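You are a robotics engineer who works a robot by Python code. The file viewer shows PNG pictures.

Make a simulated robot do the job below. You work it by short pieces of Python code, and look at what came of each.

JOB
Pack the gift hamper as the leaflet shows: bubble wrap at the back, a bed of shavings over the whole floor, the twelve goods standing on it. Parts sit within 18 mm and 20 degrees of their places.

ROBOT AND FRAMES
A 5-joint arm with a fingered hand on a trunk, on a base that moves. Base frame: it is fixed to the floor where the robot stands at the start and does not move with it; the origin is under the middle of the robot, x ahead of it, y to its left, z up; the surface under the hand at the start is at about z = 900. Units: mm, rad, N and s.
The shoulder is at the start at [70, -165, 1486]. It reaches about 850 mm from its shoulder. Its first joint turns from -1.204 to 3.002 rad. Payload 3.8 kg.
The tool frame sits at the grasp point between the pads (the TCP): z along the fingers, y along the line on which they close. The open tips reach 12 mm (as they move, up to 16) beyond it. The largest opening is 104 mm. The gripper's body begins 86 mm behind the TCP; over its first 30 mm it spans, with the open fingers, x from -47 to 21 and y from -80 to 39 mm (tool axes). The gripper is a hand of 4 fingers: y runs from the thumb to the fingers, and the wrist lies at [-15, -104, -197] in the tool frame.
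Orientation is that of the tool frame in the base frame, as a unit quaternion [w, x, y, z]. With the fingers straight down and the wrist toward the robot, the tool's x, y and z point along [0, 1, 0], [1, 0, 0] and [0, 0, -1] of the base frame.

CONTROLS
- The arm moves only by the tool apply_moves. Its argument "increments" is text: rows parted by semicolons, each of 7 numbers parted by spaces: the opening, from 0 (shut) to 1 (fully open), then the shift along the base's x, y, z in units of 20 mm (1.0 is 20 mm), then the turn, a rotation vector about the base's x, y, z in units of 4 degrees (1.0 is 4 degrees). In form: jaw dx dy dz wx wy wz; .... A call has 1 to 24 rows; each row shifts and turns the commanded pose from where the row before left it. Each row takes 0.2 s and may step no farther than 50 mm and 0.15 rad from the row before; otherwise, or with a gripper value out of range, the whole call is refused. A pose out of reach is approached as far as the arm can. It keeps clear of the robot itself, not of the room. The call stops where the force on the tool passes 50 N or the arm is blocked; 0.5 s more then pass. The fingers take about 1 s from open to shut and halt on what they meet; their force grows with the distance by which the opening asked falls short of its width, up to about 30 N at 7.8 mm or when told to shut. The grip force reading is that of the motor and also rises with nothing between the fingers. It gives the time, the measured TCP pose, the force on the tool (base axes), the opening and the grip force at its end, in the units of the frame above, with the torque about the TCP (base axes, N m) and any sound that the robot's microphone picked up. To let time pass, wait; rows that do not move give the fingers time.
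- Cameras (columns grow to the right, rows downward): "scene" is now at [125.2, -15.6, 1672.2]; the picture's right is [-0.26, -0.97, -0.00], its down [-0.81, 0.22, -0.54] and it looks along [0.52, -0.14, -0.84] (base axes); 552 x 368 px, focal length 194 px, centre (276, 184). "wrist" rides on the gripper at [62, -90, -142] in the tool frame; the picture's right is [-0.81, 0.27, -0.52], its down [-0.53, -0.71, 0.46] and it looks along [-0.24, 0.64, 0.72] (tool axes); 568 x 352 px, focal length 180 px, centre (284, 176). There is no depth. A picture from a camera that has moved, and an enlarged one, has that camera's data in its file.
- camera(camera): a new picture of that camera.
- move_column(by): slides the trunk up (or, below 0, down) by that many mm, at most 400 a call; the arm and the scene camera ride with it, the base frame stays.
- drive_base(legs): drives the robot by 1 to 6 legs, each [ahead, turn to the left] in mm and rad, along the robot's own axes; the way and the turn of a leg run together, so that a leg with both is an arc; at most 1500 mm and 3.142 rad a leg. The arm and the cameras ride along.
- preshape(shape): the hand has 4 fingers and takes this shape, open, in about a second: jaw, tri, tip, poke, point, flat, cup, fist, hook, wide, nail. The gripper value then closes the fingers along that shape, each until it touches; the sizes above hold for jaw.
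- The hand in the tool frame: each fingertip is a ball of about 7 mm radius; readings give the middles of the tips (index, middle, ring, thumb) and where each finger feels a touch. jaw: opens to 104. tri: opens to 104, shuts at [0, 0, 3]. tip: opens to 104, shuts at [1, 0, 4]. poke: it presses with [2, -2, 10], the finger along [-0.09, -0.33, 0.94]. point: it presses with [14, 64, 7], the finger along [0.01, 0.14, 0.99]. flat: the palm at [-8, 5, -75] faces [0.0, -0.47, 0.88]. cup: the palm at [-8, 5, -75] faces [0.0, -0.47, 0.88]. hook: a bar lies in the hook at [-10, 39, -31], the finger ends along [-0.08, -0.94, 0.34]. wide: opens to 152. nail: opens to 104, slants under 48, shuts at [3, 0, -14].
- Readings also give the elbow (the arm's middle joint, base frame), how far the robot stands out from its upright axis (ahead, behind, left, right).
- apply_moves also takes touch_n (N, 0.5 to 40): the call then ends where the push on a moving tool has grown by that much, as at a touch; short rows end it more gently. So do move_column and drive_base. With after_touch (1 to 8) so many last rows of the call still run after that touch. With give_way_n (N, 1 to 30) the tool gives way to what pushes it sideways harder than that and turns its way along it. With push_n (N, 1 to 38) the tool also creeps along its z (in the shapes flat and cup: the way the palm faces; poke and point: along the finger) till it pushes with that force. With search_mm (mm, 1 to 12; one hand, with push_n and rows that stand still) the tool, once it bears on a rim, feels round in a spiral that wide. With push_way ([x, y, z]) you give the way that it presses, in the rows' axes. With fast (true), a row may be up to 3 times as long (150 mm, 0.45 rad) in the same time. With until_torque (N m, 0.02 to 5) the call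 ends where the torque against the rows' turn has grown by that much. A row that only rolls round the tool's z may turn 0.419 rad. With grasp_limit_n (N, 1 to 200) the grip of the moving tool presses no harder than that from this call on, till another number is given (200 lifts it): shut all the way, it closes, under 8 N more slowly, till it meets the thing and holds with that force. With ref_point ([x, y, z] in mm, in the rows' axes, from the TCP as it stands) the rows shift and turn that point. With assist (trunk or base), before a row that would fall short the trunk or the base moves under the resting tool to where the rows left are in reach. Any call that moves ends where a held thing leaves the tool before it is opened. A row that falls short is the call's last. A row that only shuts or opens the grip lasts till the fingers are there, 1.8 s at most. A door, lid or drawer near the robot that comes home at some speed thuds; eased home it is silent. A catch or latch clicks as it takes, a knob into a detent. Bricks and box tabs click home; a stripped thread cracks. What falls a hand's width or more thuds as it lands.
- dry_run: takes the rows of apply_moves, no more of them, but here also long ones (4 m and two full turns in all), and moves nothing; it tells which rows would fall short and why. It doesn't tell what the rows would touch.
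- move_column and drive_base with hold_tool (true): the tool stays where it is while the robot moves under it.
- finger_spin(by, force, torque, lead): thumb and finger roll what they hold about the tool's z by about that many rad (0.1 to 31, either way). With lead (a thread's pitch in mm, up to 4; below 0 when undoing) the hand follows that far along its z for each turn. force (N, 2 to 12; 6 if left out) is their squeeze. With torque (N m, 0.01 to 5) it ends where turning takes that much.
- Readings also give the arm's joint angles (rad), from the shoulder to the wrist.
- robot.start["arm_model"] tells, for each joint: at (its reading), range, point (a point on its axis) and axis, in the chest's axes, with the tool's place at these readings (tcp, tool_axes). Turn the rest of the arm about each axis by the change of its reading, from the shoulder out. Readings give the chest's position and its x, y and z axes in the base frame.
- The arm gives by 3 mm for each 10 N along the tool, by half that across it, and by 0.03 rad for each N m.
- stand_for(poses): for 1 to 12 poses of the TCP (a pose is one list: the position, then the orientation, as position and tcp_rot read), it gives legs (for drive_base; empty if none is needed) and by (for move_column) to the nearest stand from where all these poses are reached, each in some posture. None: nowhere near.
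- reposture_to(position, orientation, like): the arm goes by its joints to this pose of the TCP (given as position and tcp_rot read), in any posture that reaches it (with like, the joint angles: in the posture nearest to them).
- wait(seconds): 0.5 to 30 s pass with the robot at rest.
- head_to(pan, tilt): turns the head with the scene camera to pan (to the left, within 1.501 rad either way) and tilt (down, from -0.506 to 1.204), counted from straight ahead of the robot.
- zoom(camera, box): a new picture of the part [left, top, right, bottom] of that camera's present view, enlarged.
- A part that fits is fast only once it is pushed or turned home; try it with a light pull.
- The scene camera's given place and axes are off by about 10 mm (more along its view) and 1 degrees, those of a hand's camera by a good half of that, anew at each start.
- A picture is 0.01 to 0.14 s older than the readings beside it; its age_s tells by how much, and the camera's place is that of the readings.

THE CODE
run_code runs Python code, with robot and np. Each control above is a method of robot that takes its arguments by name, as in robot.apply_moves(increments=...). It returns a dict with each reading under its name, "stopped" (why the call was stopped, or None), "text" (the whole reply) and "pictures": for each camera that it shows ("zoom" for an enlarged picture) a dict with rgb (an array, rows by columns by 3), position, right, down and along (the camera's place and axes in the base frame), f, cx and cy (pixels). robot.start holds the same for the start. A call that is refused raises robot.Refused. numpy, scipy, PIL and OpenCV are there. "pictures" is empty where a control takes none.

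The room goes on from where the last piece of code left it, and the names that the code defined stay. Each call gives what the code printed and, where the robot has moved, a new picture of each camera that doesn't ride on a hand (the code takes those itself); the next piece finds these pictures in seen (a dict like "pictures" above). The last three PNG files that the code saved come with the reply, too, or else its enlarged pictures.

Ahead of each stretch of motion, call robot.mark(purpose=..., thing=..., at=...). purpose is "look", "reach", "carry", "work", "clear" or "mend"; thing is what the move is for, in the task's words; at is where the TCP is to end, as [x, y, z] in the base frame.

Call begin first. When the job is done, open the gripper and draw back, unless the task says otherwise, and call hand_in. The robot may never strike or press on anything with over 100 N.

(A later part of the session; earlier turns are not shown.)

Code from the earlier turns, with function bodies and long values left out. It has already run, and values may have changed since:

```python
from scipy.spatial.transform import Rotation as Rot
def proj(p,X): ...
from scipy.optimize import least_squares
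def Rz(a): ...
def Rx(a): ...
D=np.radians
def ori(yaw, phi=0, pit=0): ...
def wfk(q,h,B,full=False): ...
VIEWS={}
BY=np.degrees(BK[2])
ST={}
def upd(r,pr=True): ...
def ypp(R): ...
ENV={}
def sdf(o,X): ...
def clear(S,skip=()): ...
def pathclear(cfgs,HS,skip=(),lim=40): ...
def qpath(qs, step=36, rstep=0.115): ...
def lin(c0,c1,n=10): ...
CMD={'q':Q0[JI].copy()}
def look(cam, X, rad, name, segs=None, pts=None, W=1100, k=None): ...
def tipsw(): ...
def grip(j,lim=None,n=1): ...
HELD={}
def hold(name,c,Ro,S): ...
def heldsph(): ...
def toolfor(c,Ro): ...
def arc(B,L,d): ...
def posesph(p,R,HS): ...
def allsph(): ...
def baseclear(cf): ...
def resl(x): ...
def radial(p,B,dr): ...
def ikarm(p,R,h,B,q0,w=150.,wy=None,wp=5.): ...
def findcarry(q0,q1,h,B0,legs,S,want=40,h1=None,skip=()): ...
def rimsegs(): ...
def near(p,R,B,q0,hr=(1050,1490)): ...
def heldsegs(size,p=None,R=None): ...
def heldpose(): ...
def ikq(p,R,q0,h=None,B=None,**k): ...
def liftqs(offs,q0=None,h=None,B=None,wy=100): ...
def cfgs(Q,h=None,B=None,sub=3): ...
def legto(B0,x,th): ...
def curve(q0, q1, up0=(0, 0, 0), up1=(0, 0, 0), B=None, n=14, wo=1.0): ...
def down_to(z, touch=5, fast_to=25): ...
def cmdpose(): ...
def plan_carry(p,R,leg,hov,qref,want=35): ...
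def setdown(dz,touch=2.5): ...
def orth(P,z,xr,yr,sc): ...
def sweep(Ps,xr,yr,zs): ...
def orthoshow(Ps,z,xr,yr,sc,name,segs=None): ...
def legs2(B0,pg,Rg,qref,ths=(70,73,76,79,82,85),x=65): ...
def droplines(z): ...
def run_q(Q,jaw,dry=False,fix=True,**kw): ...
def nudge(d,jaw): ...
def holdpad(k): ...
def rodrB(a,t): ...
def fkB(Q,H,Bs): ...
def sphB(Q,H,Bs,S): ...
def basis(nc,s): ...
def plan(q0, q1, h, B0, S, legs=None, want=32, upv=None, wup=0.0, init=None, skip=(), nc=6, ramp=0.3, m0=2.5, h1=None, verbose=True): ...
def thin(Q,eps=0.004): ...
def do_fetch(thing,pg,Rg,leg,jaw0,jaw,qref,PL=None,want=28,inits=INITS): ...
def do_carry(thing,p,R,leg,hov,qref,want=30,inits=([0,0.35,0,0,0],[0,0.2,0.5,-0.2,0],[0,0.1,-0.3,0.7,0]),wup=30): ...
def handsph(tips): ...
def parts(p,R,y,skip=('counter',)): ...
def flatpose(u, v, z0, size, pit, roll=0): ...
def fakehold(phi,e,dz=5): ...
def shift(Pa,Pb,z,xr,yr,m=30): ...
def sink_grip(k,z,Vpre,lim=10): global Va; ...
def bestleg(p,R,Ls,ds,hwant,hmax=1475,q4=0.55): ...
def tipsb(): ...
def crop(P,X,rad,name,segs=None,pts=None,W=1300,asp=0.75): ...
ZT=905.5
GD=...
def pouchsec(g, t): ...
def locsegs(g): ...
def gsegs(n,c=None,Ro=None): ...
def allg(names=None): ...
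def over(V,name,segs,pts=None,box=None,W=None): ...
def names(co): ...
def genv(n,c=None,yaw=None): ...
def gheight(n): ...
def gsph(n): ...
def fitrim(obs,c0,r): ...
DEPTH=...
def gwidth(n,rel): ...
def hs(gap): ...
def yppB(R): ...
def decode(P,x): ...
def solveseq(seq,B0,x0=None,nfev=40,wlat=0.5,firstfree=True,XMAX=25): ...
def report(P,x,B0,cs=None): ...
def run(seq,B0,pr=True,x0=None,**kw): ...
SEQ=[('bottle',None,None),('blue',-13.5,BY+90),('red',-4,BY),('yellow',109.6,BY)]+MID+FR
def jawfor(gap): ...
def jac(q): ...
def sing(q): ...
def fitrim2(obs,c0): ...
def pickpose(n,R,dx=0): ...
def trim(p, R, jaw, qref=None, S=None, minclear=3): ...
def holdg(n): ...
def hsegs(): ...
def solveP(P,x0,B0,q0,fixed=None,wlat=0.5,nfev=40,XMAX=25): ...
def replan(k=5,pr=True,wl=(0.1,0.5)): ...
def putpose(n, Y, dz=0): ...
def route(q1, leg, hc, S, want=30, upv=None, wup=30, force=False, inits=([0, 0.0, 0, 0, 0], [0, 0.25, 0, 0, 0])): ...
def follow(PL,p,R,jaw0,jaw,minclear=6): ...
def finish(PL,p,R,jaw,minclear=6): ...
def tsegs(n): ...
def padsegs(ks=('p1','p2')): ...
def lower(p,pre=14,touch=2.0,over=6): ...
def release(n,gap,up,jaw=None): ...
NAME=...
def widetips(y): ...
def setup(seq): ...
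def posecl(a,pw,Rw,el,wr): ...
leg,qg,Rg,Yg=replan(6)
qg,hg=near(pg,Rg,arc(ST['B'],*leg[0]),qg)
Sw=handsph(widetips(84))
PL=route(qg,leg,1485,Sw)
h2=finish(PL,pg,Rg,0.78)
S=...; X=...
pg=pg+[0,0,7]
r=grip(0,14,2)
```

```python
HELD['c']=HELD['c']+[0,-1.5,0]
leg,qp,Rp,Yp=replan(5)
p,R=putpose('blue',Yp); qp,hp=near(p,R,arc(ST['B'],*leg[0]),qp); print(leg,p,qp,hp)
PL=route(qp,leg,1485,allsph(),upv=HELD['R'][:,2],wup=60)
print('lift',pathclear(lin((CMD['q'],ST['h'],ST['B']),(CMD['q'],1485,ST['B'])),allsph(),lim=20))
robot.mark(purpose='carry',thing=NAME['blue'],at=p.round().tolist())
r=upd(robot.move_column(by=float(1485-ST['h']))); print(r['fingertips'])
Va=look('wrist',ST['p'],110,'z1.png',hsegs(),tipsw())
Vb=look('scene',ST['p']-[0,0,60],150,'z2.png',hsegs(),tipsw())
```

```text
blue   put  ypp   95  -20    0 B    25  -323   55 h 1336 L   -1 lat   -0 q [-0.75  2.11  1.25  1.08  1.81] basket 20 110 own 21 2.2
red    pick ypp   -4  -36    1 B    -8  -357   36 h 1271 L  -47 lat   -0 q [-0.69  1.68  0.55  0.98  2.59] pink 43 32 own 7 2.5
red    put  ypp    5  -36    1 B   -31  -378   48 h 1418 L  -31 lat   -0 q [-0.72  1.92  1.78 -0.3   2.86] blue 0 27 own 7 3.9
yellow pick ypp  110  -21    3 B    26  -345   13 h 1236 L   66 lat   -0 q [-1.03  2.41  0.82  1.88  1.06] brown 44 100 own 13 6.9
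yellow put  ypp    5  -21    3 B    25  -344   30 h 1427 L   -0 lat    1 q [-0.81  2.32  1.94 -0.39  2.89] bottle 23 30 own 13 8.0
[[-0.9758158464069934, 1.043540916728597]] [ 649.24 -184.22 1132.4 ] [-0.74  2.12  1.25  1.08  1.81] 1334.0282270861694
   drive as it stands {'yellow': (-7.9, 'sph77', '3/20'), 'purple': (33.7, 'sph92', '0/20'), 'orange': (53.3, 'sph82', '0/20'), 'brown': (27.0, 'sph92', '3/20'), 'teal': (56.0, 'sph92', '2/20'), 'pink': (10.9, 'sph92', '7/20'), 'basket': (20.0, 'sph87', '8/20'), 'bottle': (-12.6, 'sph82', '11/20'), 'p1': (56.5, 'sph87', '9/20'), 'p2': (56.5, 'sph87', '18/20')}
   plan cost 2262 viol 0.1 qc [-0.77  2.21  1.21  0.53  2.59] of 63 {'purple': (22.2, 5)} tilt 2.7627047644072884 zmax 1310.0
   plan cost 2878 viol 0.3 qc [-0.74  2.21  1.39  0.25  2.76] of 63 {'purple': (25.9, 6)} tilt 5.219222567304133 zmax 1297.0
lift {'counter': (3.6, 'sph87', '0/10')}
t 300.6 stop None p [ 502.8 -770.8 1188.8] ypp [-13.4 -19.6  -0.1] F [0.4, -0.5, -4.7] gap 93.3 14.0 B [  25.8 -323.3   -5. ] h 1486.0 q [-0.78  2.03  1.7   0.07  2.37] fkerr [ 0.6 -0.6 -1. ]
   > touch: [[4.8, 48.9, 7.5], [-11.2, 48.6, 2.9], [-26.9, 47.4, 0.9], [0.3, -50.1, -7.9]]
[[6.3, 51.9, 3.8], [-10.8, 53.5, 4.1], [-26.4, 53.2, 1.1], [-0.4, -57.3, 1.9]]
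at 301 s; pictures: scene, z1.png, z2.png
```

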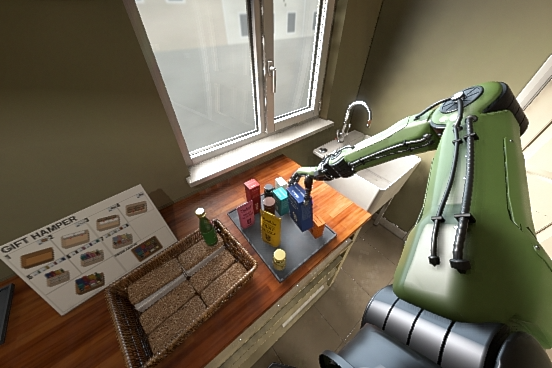

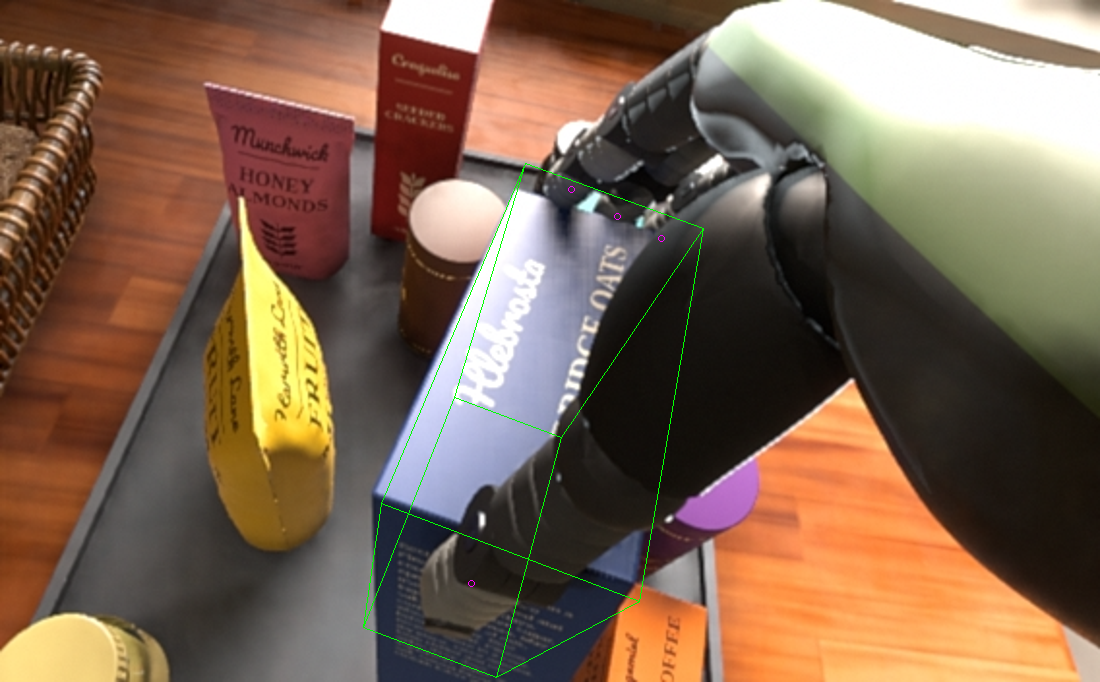

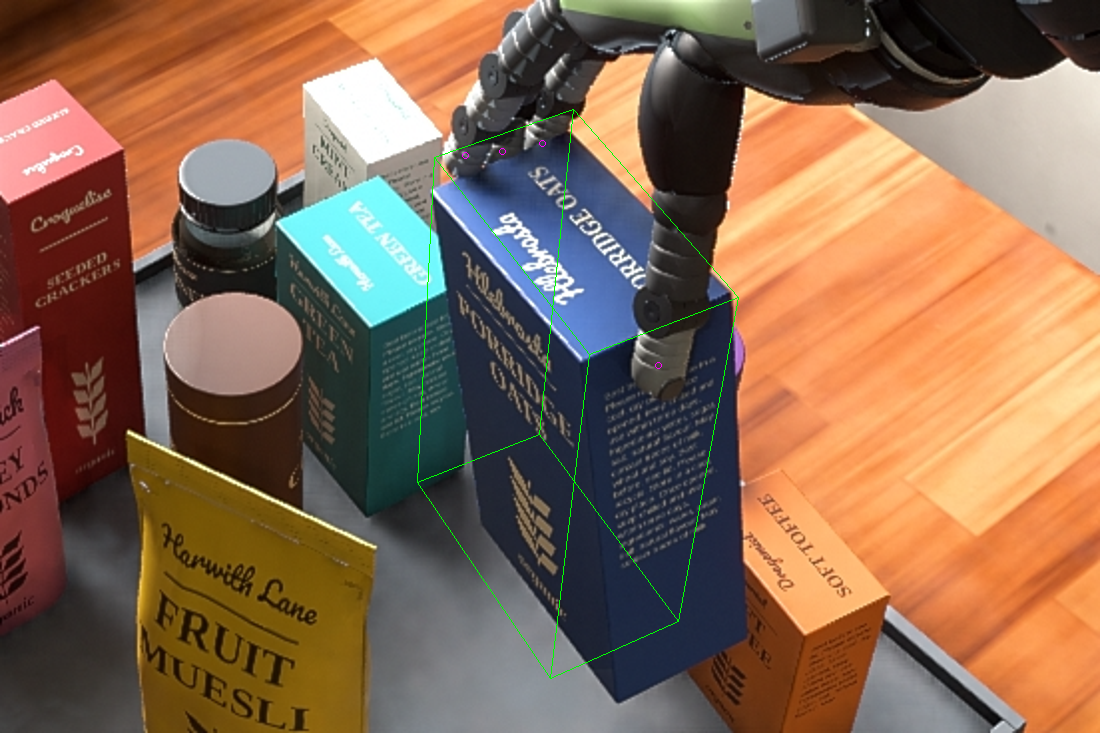

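```python
def fitpose(n,obs,c0,R0_):
    # obs: (view, local point, pixel)
    def res(x):
        Rr=Rot.from_rotvec(x[3:]).as_matrix()@R0_
        return np.concatenate([(proj(V,c0+x[:3]+Rr@np.array(l,float))-uv)*np.linalg.norm(c0-V['position'])/V['f'] for V,l,uv in obs])
    s=least_squares(res,np.zeros(6),x_scale=[1,1,1,.01,.01,.01]); return c0+s.x[:3],Rot.from_rotvec(s.x[3:]).as_matrix()@R0_,s.x,s.fun.round(1)
a_,b_,H_=27,49.15,169.8   # local: +y end is toward +x of the room, -x face toward +y
c0=ST['p']+ST['R']@HELD['c']; Ro0=ST['R']@HELD['R']
obs=[(Vb,(-a_,b_,H_),(433,191)),(Vb,(-a_,-b_,H_),(582,361)),(Vb,(a_,-b_,H_),(737,300)),(Vb,(-a_,b_,0),(483,522)),(Vb,(-a_,-b_,0),(618,701)),(Vb,(a_,-b_,0),(747,637)),(Va,(-a_,b_,H_),(517,191)),(Va,(-a_,-b_,H_),(372,494))]
cf,Rf,dx,f_=fitpose('blue',obs,c0,Ro0); print(cf,dx[:3],np.degrees(dx[3:]),f_)
for t in ST['fingertips']: print((Rf.T@(ST['p']+ST['R']@np.array(t)-cf)-[0,0,H_]).round(1))
hold('blue',cf,Rf,gsph('blue')); print(ypp(Rz(D(-103.4))@HELD['R'].T))
over(Vb,'z2.png',hsegs());
```

```text
[ 476.32 -786.63 1023.66] [-22.62 -12.42  -3.74] [-4.65  7.9  -1.24] [-0.2 -1.2 -0.8  0.4 -2.3 -2.5  0.3 -0.4 -0.7  0.6 -0.1  0.2  0.4  1.1  0.2  1.6]
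[-11.7  53.8   3.5]
[ 3.6 56.5 -4. ]
[18.9 57.  -8.1]
[ -3.  -54.4 -10.4]
[ -9.2 -25.6   7.4]
at 301 s; pictures: z2.png
```

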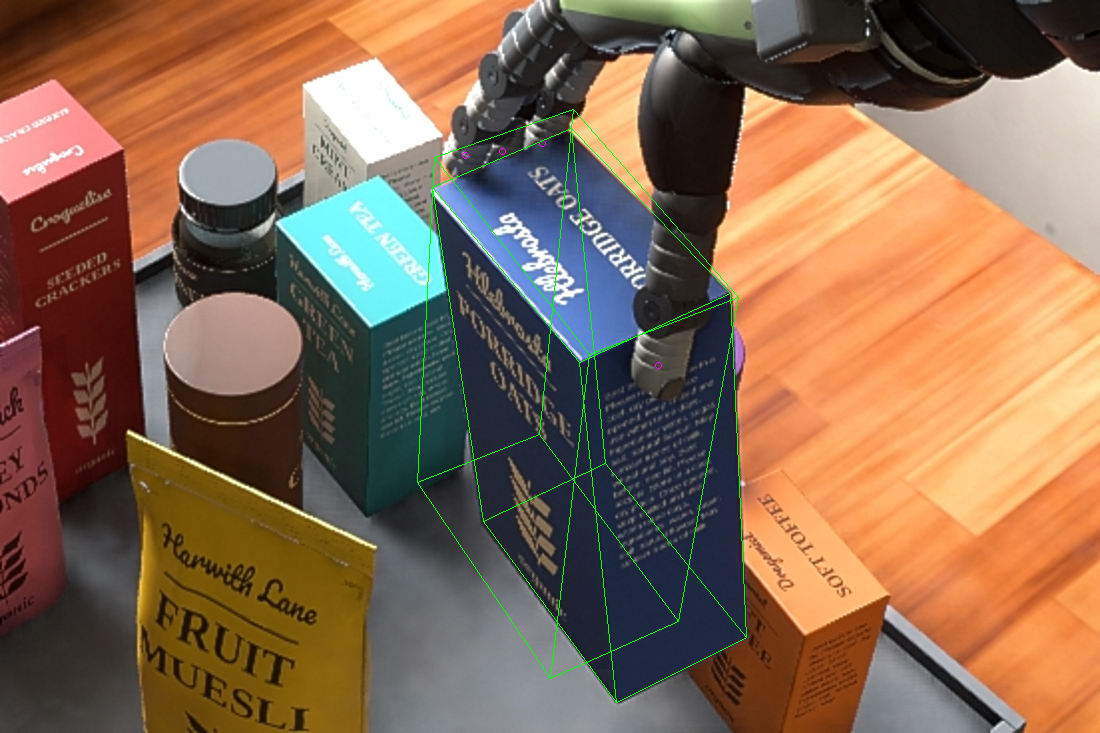

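```python
pb,Rb_=toolfor([501.9,-773.6,ZT],Rz(D(-104.5))); qb,hb=near(pb,Rb_,ST['B'],CMD['q']); print(pb,ypp(Rb_),qb,hb,CMD['q'])
S=allsph()
for hh in (hb+10,hb+20):
    Qs=[CMD['q']+(qb-CMD['q'])*s for s in np.linspace(0,1,6)]
    print(round(hh),[round(((wfk(q,hh,ST['B'])[0]+heldsph()[:,:3]@wfk(q,hh,ST['B'])[1].T)[:,2]-3).min()-ZT,1) for q in Qs],pathclear(cfgs(Qs,hh),S,lim=40,skip=('counter',)))
print(pathclear(lin((CMD['q'],ST['h'],ST['B']),(CMD['q'],hb+10,ST['B'])),S,lim=40,skip=('counter',)))
for ph,pi in ((-19.5,4),(-15,4),(-12,4),(-10,4)):
    R_=ori(-13.4,ph,pi); print(ph,pi,near(pickpose('blue',R_),R_,ST['B'],CMD['q']))
```

```text
[ 505.01 -770.8  1073.44] [-10.3 -25.6   7.4] [-0.65  1.87  1.71  0.12  2.27] 1343.9791030520742 [-0.78  2.04  1.69  0.08  2.37]
1354 [np.float64(-21.2), np.float64(-15.1), np.float64(-9.0), np.float64(-2.8), np.float64(3.6), np.float64(10.2)] {'purple': (22.6, 'sph93', '0/15'), 'orange': (30.8, 'sph82', '0/15'), 'yellow': (31.6, 'sph79', '15/15')}
1364 [np.float64(-11.2), np.float64(-5.1), np.float64(1.0), np.float64(7.2), np.float64(13.6), np.float64(20.2)] {'purple': (20.7, 'sph92', '0/15'), 'orange': (30.0, 'sph82', '0/15'), 'yellow': (31.6, 'sph78', '15/15')}
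{'purple': (20.5, 'sph92', '0/10'), 'orange': (30.0, 'sph82', '2/10')}
-19.5 4 (array([-0.74,  1.96,  1.73,  0.  ,  2.3 ]), np.float64(1360.3886723762755))
-15 4 (array([-0.78,  2.01,  1.76, -0.09,  2.29]), np.float64(1369.6731390468115))
-12 4 (array([-0.8 ,  2.04,  1.78, -0.15,  2.29]), np.float64(1375.619202774297))
-10 4 (array([-0.82,  2.07,  1.8 , -0.19,  2.29]), np.float64(1379.563416392853))
at 301 s; pictures: none, as the robot has not moved
```

```python
hh=1383.
def res(q):
    p_,R_=wfk(q,hh,ST['B']); c=p_+R_@HELD['c']; Ro=R_@HELD['R']
    return np.r_[Ro[:2,2]*2000,(c[2]-ZT-9)*1.0,(c[:2]-[497,-776])*0.5,(q-CMD['q'])*30]
qb=least_squares(res,CMD['q']).x; p_,R_=wfk(qb,hh,ST['B']); Ro=R_@HELD['R']
print(qb,p_+R_@HELD['c'],np.degrees(np.arctan2(Ro[1,0],Ro[0,0])),Ro[:,2],ypp(R_))
Qs=[CMD['q']+(qb-CMD['q'])*s for s in np.linspace(0,1,6)]
print([round(float(((wfk(q,hh,ST['B'])[0]+heldsph()[:,:3]@wfk(q,hh,ST['B'])[1].T)[:,2]-3).min()-ZT),1) for q in Qs],pathclear(cfgs(Qs,hh),S,lim=40,skip=('counter',)))
print(run_q(Qs,0,dry=True))
```

```text
[-0.67  1.8   1.77 -0.05  2.28] [ 489.68 -778.59  917.05] -111.78671266539702 [ 0. -0.  1.] [-17.6 -25.6   7.4]
[7.9, 8.5, 9.2, 9.9, 10.7, 11.5] {'purple': (19.8, 'sph92', '4/15'), 'orange': (30.0, 'sph82', '0/15'), 'yellow': (39.9, 'sph78', '15/15')}
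every row is in reach
fingertips at the last pose, as now bent (base frame): [[544.0, -788.0, 1193.0], [540.0, -803.0, 1185.0], [535.0, -818.0, 1181.0], [441.0, -755.0, 1179.0]]
at 301 s; pictures: scene
```

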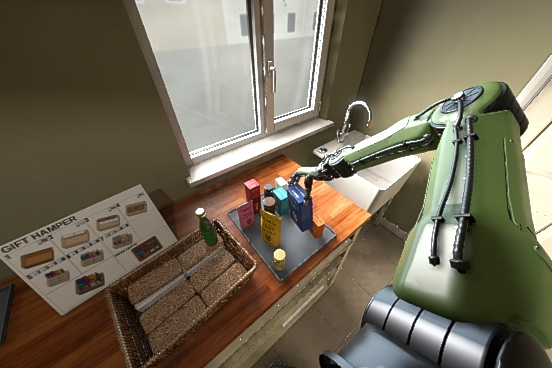

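```python
for ph in (-20,-15,-10):
    R_=ori(-21.8,ph,4); print(ph,near([491,-775,1062],R_,ST['B'],qb))
robot.mark(purpose='mend',thing=NAME['blue'],at=(p_-[0,0,11]).round().tolist())
r=upd(robot.move_column(by=float(hh+2-ST['h']))); print(r['fingertips']); assert not r['stopped']
Vb=look('scene',ST['p']-[0,0,70],150,'z3.png',hsegs(),tipsw())
```

```text
-20 (array([-0.77,  1.93,  1.81, -0.18,  2.37]), np.float64(1376.7271299578076))
-15 (array([-0.82,  2.  ,  1.84, -0.27,  2.39]), np.float64(1384.9128260864136))
-10 (array([-0.88,  2.08,  1.86, -0.36,  2.41]), np.float64(1394.5769442380627))
t 302.3 stop None p [ 502.7 -769.2 1090. ] ypp [-13.3 -19.3  -0.1] F [0.3, 0.3, -5.1] gap 96.7 14.7 B [  26.  -322.7   -5. ] h 1386.2 q [-0.78  2.03  1.7   0.07  2.37] fkerr [1.1 0.6 1.5]
   > touch: [[4.5, 50.4, 7.4], [-10.9, 49.1, 4.1], [-26.9, 47.9, -0.3], [0.2, -50.1, -6.9]]
[[6.2, 52.9, 5.0], [-12.1, 52.6, 3.8], [-27.1, 53.9, 0.7], [0.2, -58.0, 1.8]]
at 302 s; pictures: scene, z3.png
```

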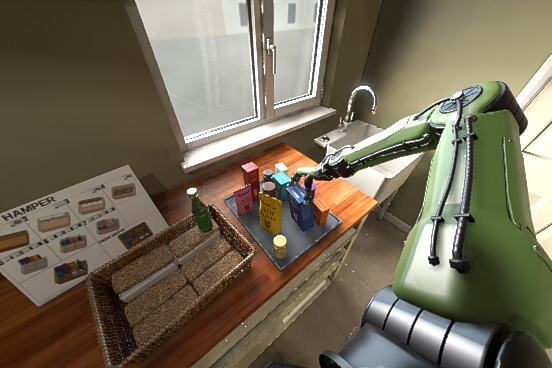

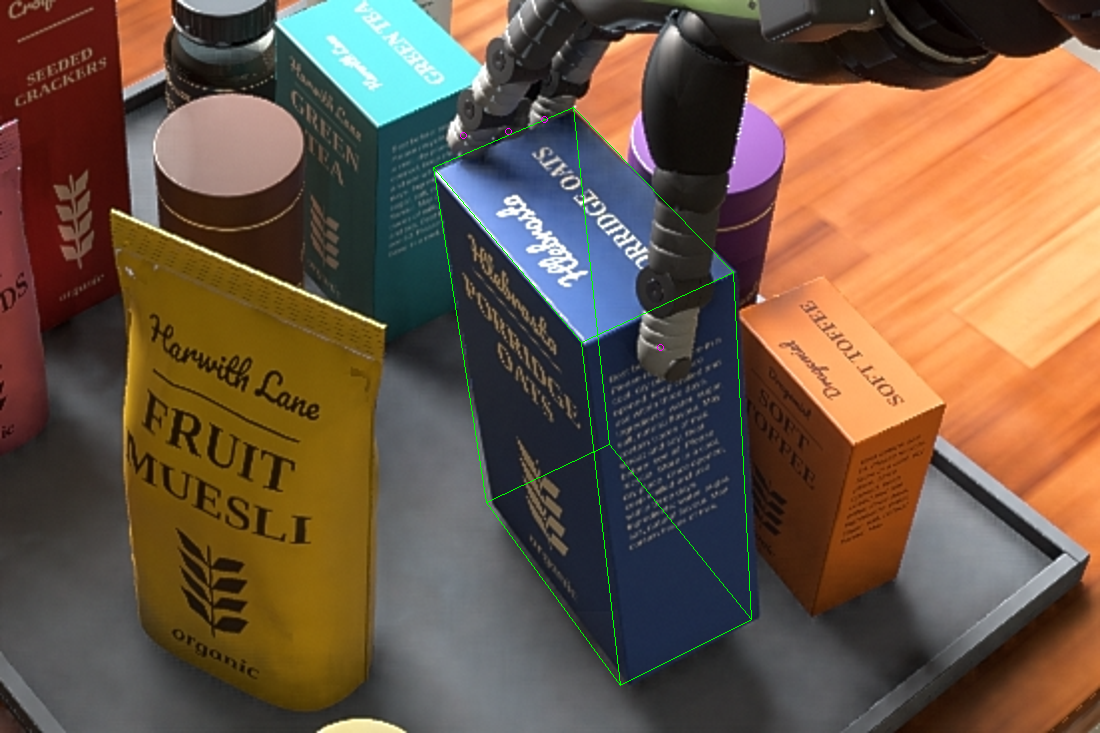

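```python
Qs=[CMD['q']+(qb-CMD['q'])*s for s in (0,0.12,0.35,0.62,0.87,1)]
r=run_q(Qs,0); assert not r['stopped']
print(ST['p']+ST['R']@HELD['c'],(ST['R']@HELD['R'])[:,2])
r=upd(robot.move_column(by=-22,touch_n=4.5)); CMD['q']=ST['q'].copy()
print(ST['p']+ST['R']@HELD['c'],(ST['R']@HELD['R'])[:,2])
Vb=look('scene',ST['p']-[0,0,70],150,'z2.png',hsegs(),tipsw())
Va=look('wrist',ST['p'],110,'z1.png',hsegs(),tipsw())
```

```text
t 303.8 stop None p [ 492.9 -774.9 1086.9] ypp [-17.7 -25.5   7.1] F [0.7, 0.2, -4.2] gap 95.2 14.1 B [  26.5 -322.9   -5. ] h 1386.2 q [-0.68  1.8   1.77 -0.05  2.28] fkerr [0.1 0.9 0.3]
   > touch: [[2.2, 49.3, 9.3], [-11.6, 50.6, 4.3], [-26.3, 49.8, 0.0], [-0.1, -49.2, -6.5]]
   > joints allow a turn about the tool's z of: [0.0, 0.0]
[ 488.46 -777.52  918.98] [0.01 0.   1.  ]
t 305.2 stop the force on the tool changed by as much as was asked; the commanded pose is now the measured one p [ 491.5 -777.  1077.3] ypp [-17.7 -25.6   7.3] F [0.1, 1.1, -4.3] gap 94.9 14.2 B [  27.6 -322.6   -5. ] h 1380.6 q [-0.68  1.79  1.77 -0.05  2.27] fkerr [-0.9 -0.9 -2. ]
   > touch: [[2.7, 48.7, 10.2], [-10.6, 50.1, 4.7], [-27.3, 49.0, 0.2], [-1.2, -50.1, -5.7]]
   > stopped: the force on the tool changed by as much as was asked; the commanded pose is now the measured one
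[ 487.78 -779.5   909.37] [0. 0. 1.]
at 305 s; pictures: scene, z2.png, z1.png
```

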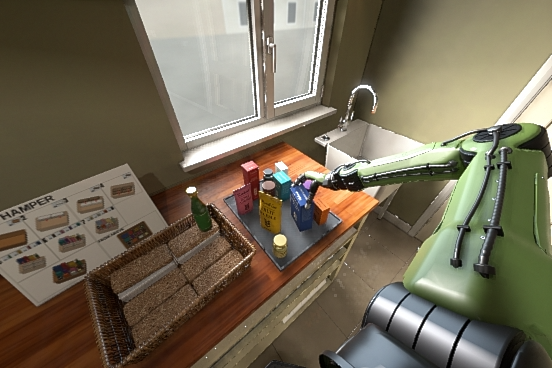

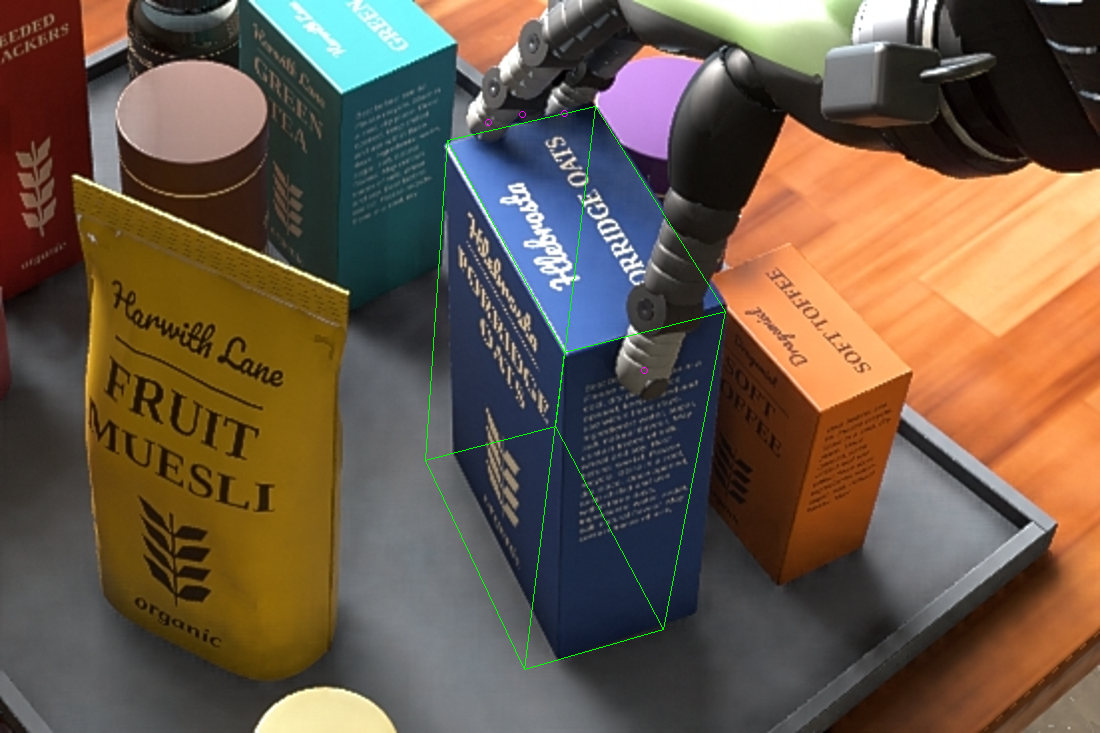

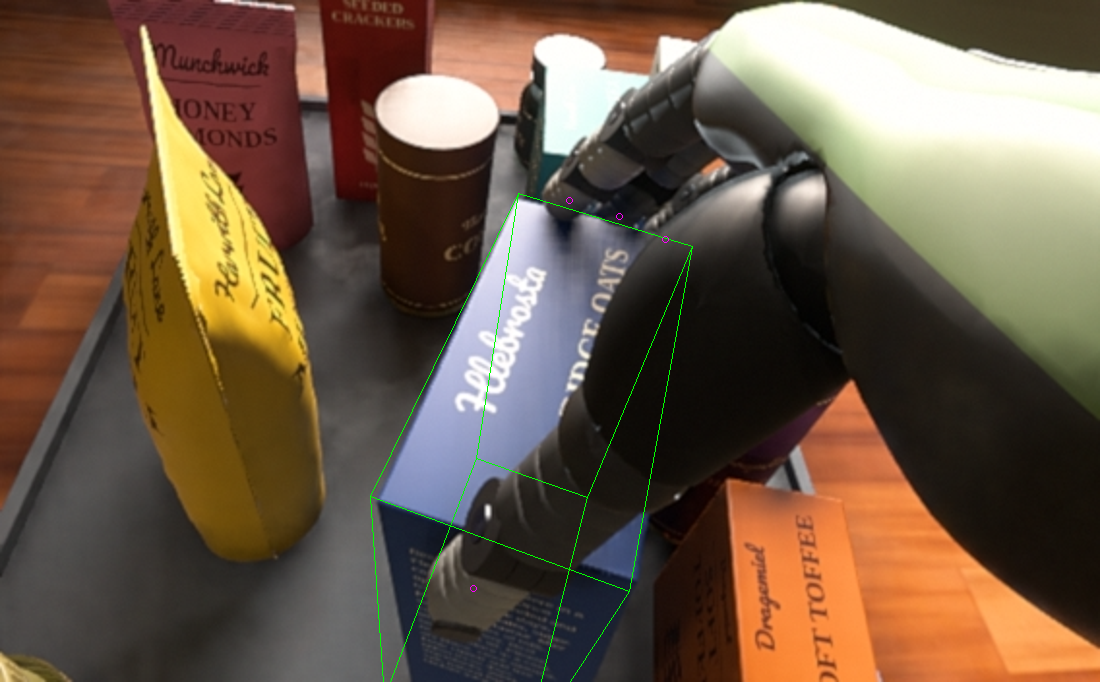

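```python
c0=ST['p']+ST['R']@HELD['c']; Ro0=ST['R']@HELD['R']
obs=[(Vb,(-a_,b_,H_),(445,146)),(Vb,(-a_,-b_,H_),(564,354)),(Vb,(a_,-b_,H_),(723,309)),(Vb,(-a_,b_,0),(454,446)),(Vb,(-a_,-b_,0),(559,658)),(Vb,(a_,-b_,0),(697,612)),(Va,(-a_,b_,H_),(520,199)),(Va,(-a_,-b_,H_),(377,499))]
cf,Rf,dx,f_=fitpose('blue',obs,c0,Ro0); print(cf,dx[:3],np.degrees(dx[3:]),f_,Rf[:,2],np.degrees(np.arctan2(Rf[1,0],Rf[0,0])))
for t in ST['fingertips']: print((Rf.T@(ST['p']+ST['R']@np.array(t)-cf)-[0,0,H_]).round(1))
for l in ((-a_,b_,0),(-a_,-b_,0),(a_,-b_,0),(a_,b_,0)): print(l,cf+Rf@l)
hold('blue',cf,Rf,gsph('blue')); print(clear(posesph(ST['p'],ST['R'],heldsph()),('counter',)))
```

```text
[ 485.63 -793.95  908.3 ] [ -2.15 -14.44  -1.07] [-4.58  1.23  0.15] [ 0.3 -0.6 -0.5  1.3  0.4 -0.9  1.   1.3 -0.6 -0.3 -0.6 -0.6 -0.1 -0.2  0.1  0.1] [0.02 0.08 1.  ] -111.64725514820857
[-11.4  49.1   4.2]
[ 3.5 55.3 -3.3]
[18.9 55.5 -8.7]
[ -3.2 -56.8  -8.3]
(-27, 49.15, 0) [ 541.25 -787.04  906.45]
(-27, -49.15, 0) [ 449.86 -750.84  905.64]
(27, -49.15, 0) [ 430.01 -800.86  910.14]
(27, 49.15, 0) [ 521.4  -837.05  910.96]
{'basket': (200.3, 3), 'floor': (244.9, 1), 'wall': (532.2, 24), 'leaflet': (523.8, 21), 'sill': (437.9, 24), 'basket2': (1372.3, 4), 'jam': (1639.9, 4), 'stapler': (1529.2, 4), 'b1': (311.1, 22), 'b2': (470.9, 2), 'p2': (468.1, 2), 'p1': (306.5, 22), 'f1': (249.5, 1), 'f2': (427.0, 1), 'm2': (441.5, 1), 'm1': (274.9, 1), 'yellow': (48.6, 12), 'red': (174.8, 24), 'brown': (89.8, 23), 'pink': (166.7, 22), 'purple': (9.3, 25), 'teal': (83.6, 23), 'yjar': (97.8, 2), 'white': (208.2, 20), 'orange': (26.1, 15), 'black': (204.3, 21), 'bottle': (320.9, 24)}
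at 305 s; pictures: none, as the robot has not moved
```

```python
L_=liftqs([np.array([-0.8,-2,-2.2]),np.array([-2.8,-7,-3.2]),np.array([-4.4,-11.5,-4.0])])
r=run_q(L_,0,fix=False); print(r['force'])
Vb=look('scene',ST['p']-[0,0,70],150,'z2.png',gsegs('blue',np.array([485.5,-794,ZT]),Rz(D(-111.6))),tipsw())
```

```text
wp [-1. -2. -2.] 0.1 0.3 -0.5
   wp [-3. -7. -3.] 0.0 0.2 0.3
   wp [ -4. -12.  -4.] 0.1 0.4 0.9
t 306.1 stop None p [ 488.8 -788.6 1076.6] ypp [-16.7 -26.2   7.4] F [-0.5, 0.1, 0.9] gap 94.9 13.7 B [  25.7 -322.3   -5. ] h 1381.3 q [-0.67  1.76  1.72  0.02  2.24] fkerr [ 1.7 -0.7 -0.8]
   > touch: [[4.3, 49.0, 9.1], [-10.8, 50.0, 4.2], [-26.5, 48.8, -0.2], [-0.7, -49.7, -5.5]]
   > joints allow a turn about the tool's z of: [0.0, 0.0]
[-0.5, 0.1, 0.9]
at 306 s; pictures: scene, z2.png
```

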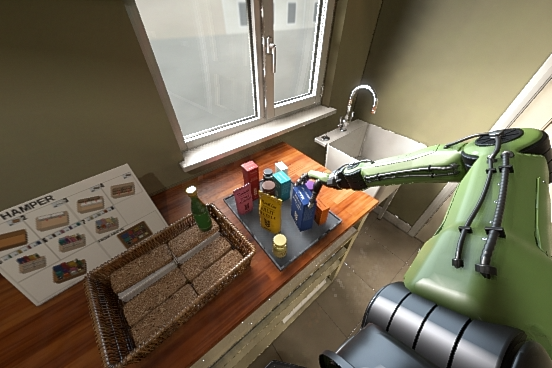

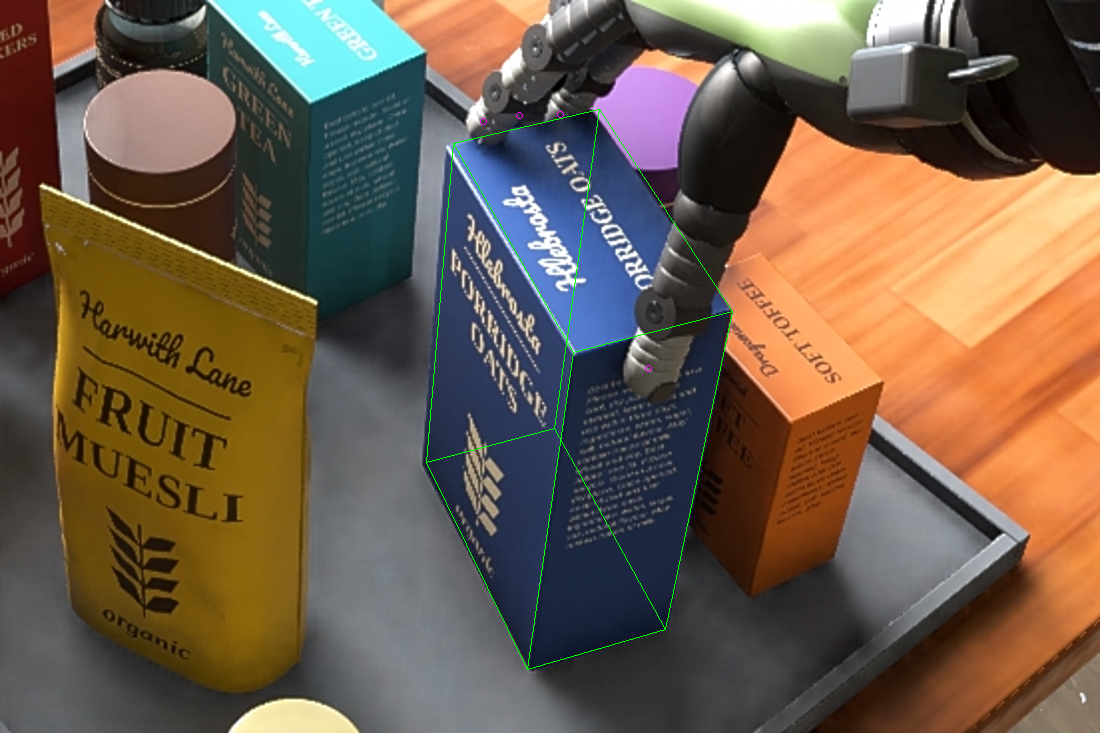

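```python
r=grip(0.78); HELD.clear()
GD['blue'].update(c=[485.5,-793.7],yaw=-111.6); ENV['blue']=genv('blue'); SEQ[1]=('blue',-21.6,BY+90); DEPTH['blue']=20
Yg=D(-21.6); Rg=ori(-21.6,-11,3); pg=pickpose('blue',Rg)+5.5*np.array([-np.sin(Yg),np.cos(Yg),0])
qg,hg=near(pg,Rg,ST['B'],CMD['q']); print(pg,qg,hg,ST['h'])
S=handsph(ST['fingertips']); Qs=[CMD['q']+(qg-CMD['q'])*s for s in np.linspace(0,1,5)]
print([wfk(q,ST['h'],ST['B'])[0].round(1) for q in Qs]); print(pathclear(cfgs(Qs),S,lim=30))
for t in widetips(56): print((Rz(D(111.6))@(pg+Rg@np.array(t)-[485.5,-793.7,ZT+H_])).round(1))
Vb=look('scene',ST['p']-[0,0,70],150,'z2.png',allg(['blue','purple','orange']),tipsw())
Va=look('wrist',ST['p'],110,'z1.png',allg(['blue','purple','orange']),tipsw())
```

```text
t 308.6 stop None p [ 487.  -788.5 1078.2] ypp [-16.7 -25.9   7.4] F [0.7, 0.2, -0.1] gap 117.7 0.0 B [  26.1 -322.6   -5. ] h 1383.3 q [-0.68  1.76  1.72  0.02  2.23] fkerr [-0.1  0.6 -0.2]
   > mean force: [0.01, -0.13, -0.37]
   > joints allow a turn about the tool's z of: [0.0, 0.0]
   tips [[6.3, 65.1, -0.4], [-11.0, 66.3, -0.4], [-27.8, 66.0, -4.8], [0.5, -66.7, -2.4]]
[ 487.09 -789.17 1058.93] [-0.87  2.04  1.8  -0.28  2.38] 1396.1538607893476 1383.3
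[array([ 486.6, -787.6, 1077.9]), array([ 486.4, -790.2, 1070. ]), array([ 486.4, -791.4, 1062.1]), array([ 486.6, -791.1, 1054.2]), array([ 487.1, -789.3, 1046.3])]
{'purple': (-0.8, 'sph20', '12/12'), 'blue': (-2.7, 'sph5', '12/12')}
[-10.7  55.9 -15.3]
[  5.8  55.9 -19.5]
[ 23.3  56.7 -18.8]
[ -5.7 -56.  -21.2]
at 309 s; pictures: scene, z2.png, z1.png
```

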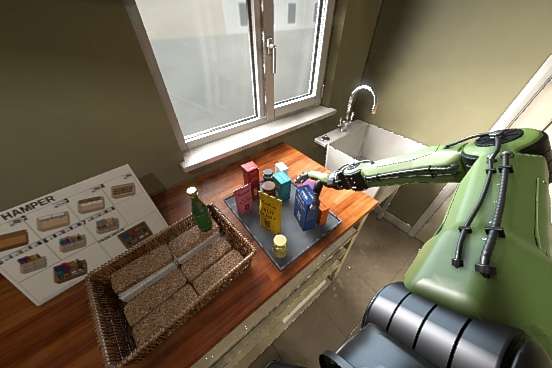

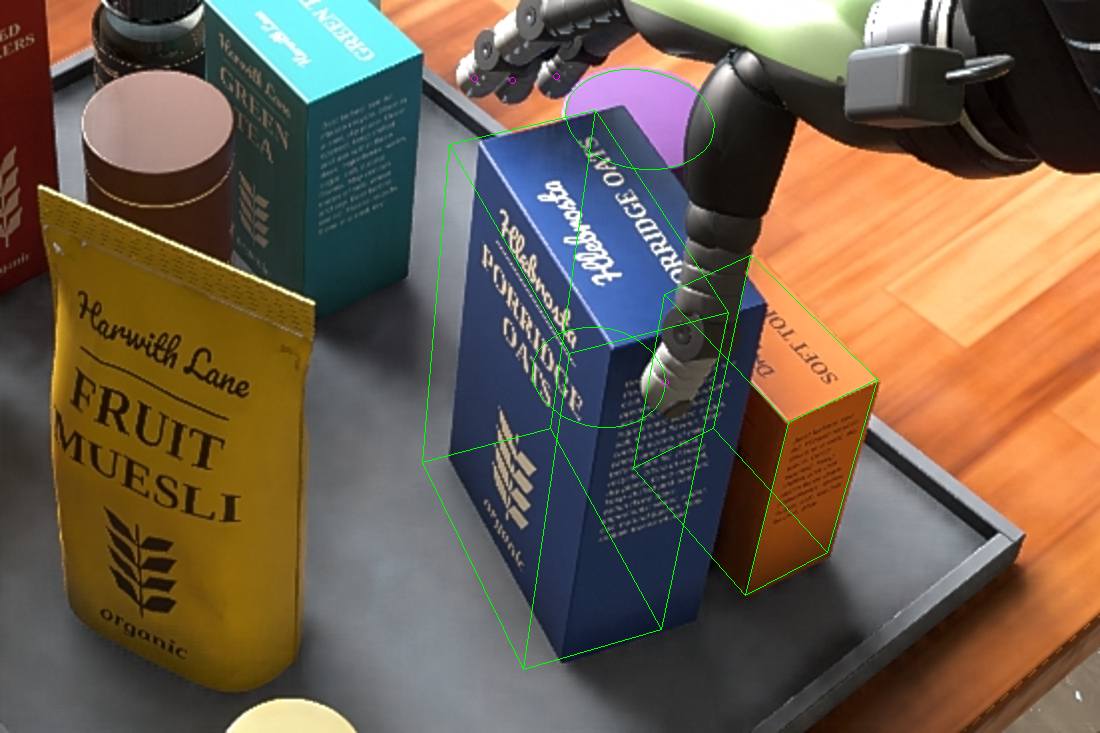

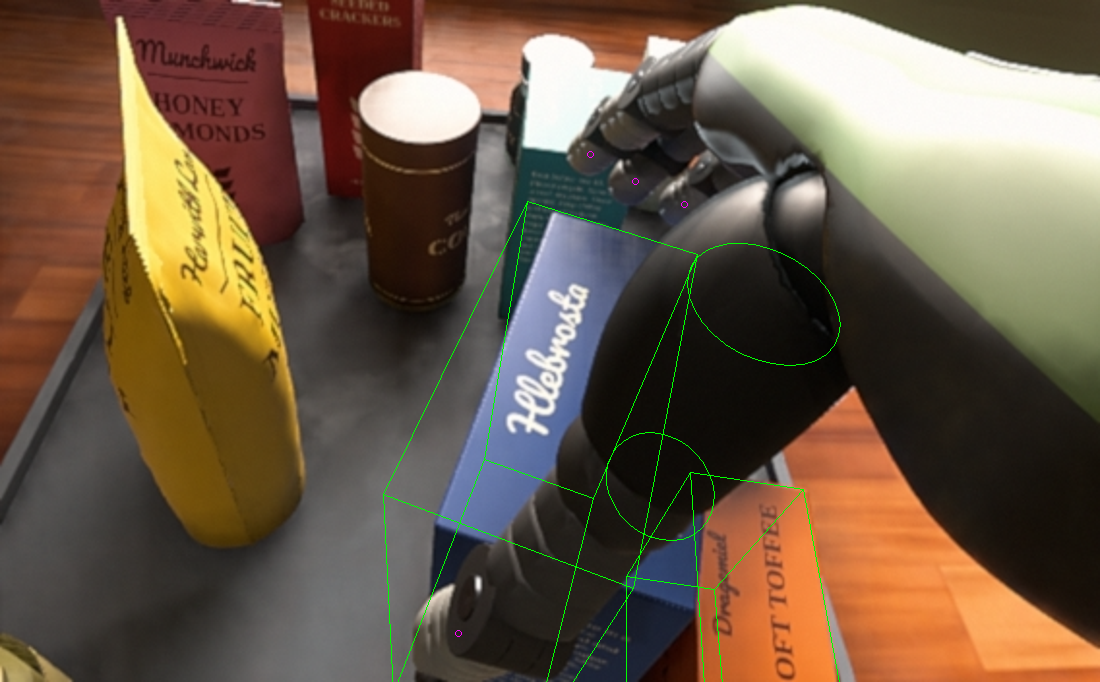

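```python
obs=[(Vb,(-a_,b_,H_),(479,141)),(Vb,(-a_,-b_,H_),(612,349)),(Vb,(a_,-b_,H_),(767,303)),(Vb,(a_,b_,H_),(623,105)),(Vb,(-a_,b_,0),(449,458)),(Vb,(-a_,-b_,0),(561,662)),(Vb,(a_,-b_,0),(696,620)),(Va,(-a_,b_,H_),(552,211)),(Va,(-a_,-b_,H_),(435,523))]
cf,Rf,dx,f_=fitpose('blue',obs,np.array([485.5,-793.7,ZT]),Rz(D(-111.6))); print(cf,dx[:3],np.degrees(dx[3:]),f_,Rf[:,2],np.degrees(np.arctan2(Rf[1,0],Rf[0,0])))
for l in ((-a_,b_,0),(-a_,-b_,0),(a_,-b_,0),(a_,b_,0)): print(l,cf+Rf@l)
Vb2=look('scene',[490,-820,1000],130,'z2.png',None,None,W=1300)
print(robot.camera(camera='scene')['text'])
```

```text
[ 479.69 -803.79  907.02] [ -5.81 -10.09   1.52] [-0.23  0.09  1.9 ] [-0.4 -0.2 -0.5 -0.7 -0.4 -0.4 -0.5 -0.9  0.   0.3 -0.1  0.4 -0.3 -0.4  1.   0.6 -0.4  0.9] [0. 0. 1.] -109.70323251641572
(-27, 49.15, 0) [ 535.07 -794.94  906.91]
(-27, -49.15, 0) [ 442.52 -761.8   906.91]
(27, -49.15, 0) [ 424.31 -812.64  907.14]
(27, 49.15, 0) [ 516.86 -845.78  907.14]
taken
at 309 s; pictures: z2.png
```

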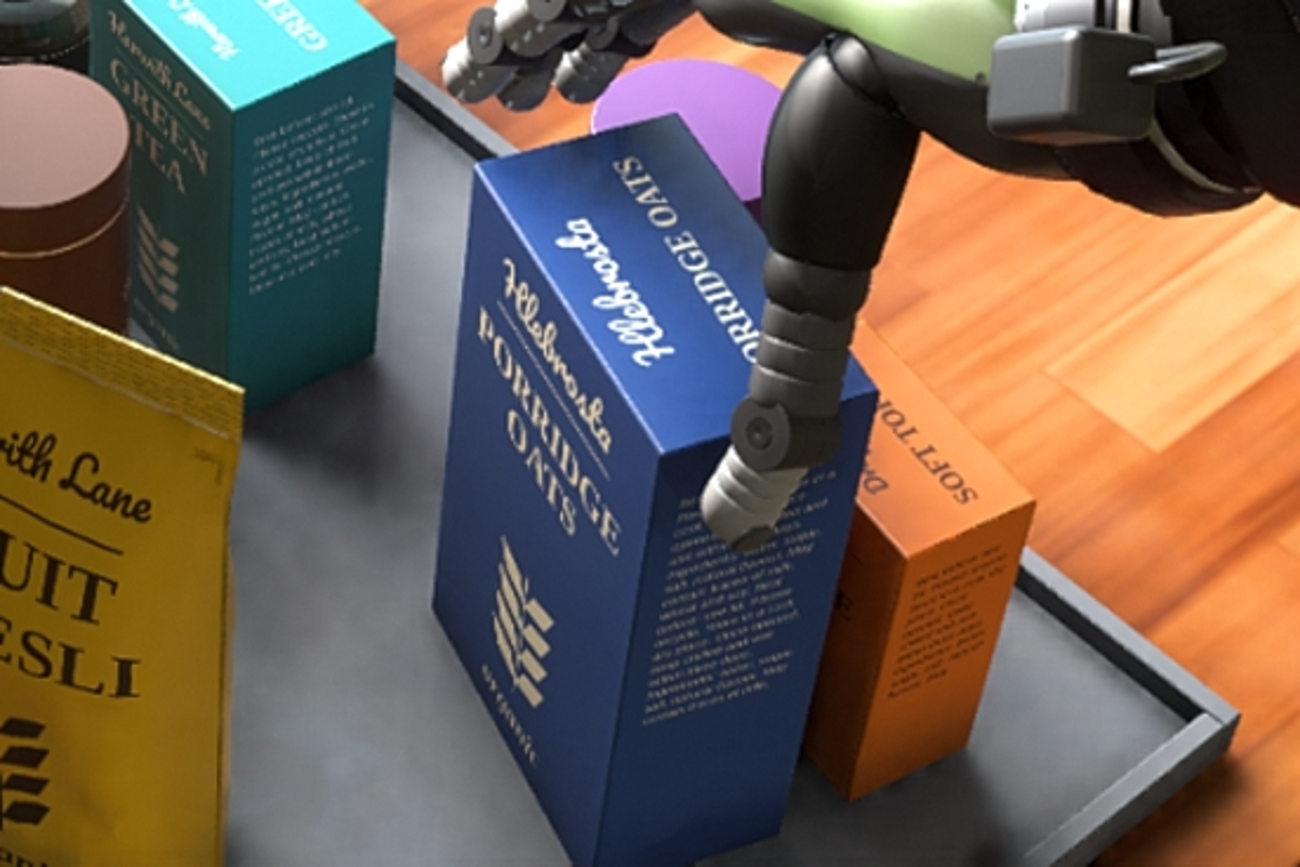

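```python
GD['blue'].update(c=[479.7,-803.8],yaw=-109.7); ENV['blue']=genv('blue'); SEQ[1]=('blue',-19.7,BY+90); DEPTH['blue']=18
Yg=D(-19.7); Rg=ori(-19.7,-11,3); pg=pickpose('blue',Rg)+6*np.array([-np.sin(Yg),np.cos(Yg),0])
qg,hg=near(pg,Rg,ST['B'],CMD['q']); print(pg,qg,hg,ST['h'])
S=handsph(widetips(68)); S[[0,1,2,10,11,12,20,21,22,30,31,32,43,44],2]-=4
Qs=[CMD['q']+(qg-CMD['q'])*s for s in np.linspace(0,1,5)]
for hh in (hg,hg+10):
    print([wfk(q,hh,ST['B'])[0].round(1) for q in Qs]); print(pathclear(cfgs(Qs,hh),S,lim=30))
for t in widetips(56): print((Rz(D(109.7))@(pg+Rg@np.array(t)-[479.7,-803.8,ZT+H_])).round(1))
```

```text
[ 481.3  -798.75 1060.93] [-0.86  1.99  1.77 -0.22  2.31] 1400.8275428944976 1383.3
[array([ 486.6, -787.6, 1095.5]), array([ 484.9, -791.9, 1086.6]), array([ 483.5, -795.3, 1077.9]), array([ 482.3, -797.6, 1069.5]), array([ 481.3, -798.9, 1061.1])]
{'blue': (-1.2, 'sph33', '12/12'), 'purple': (9.8, 'sph20', '12/12')}
[array([ 486.6, -787.6, 1105.5]), array([ 484.9, -791.9, 1096.6]), array([ 483.5, -795.3, 1087.9]), array([ 482.3, -797.6, 1079.5]), array([ 481.3, -798.9, 1071.1])]
{'blue': (3.3, 'sph33', '12/12'), 'purple': (19.8, 'sph20', '12/12')}
[-11.2  55.9 -13.3]
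[  5.3  55.9 -17.5]
[ 22.8  56.7 -16.8]
[ -6.2 -56.  -19.2]
at 309 s; pictures: none, as the robot has not moved
```

```python
robot.mark(purpose='mend',thing=NAME['blue'],at=pg.round().tolist())
r=upd(robot.move_column(by=float(hg-ST['h'])))
r=run_q(qpath([CMD['q'],qg],step=14),0.81); print(ST['p']-pg); assert 'touch' not in r
Va=look('wrist',ST['p'],110,'z1.png',allg(['blue','purple']),tipsw())
Vb=look('scene',ST['p']-[0,0,70],150,'z2.png',allg(['blue','purple']),tipsw())
```

```text
t 309.5 stop None p [ 486.5 -788.5 1094.6] ypp [-16.7 -25.9   7.4] F [0.9, -0.2, 0.1] gap 117.8 0.0 B [  26.4 -321.9   -5. ] h 1401.1 q [-0.68  1.76  1.72  0.02  2.23] fkerr [-0.4 -0.5 -1.2]
t 311.0 stop None p [ 480.3 -798.5 1059.8] ypp [-19.5 -11.    3.1] F [0.5, -0.2, 0.2] gap 123.7 0.0 B [  26.3 -321.6   -5. ] h 1400.6 q [-0.86  1.98  1.77 -0.22  2.3 ] fkerr [ 0.2 -1.6 -0.4]
   > joints allow a turn about the tool's z of: [0.0, 0.0]
[-1.    0.25 -1.13]
at 311 s; pictures: scene, z1.png, z2.png
```

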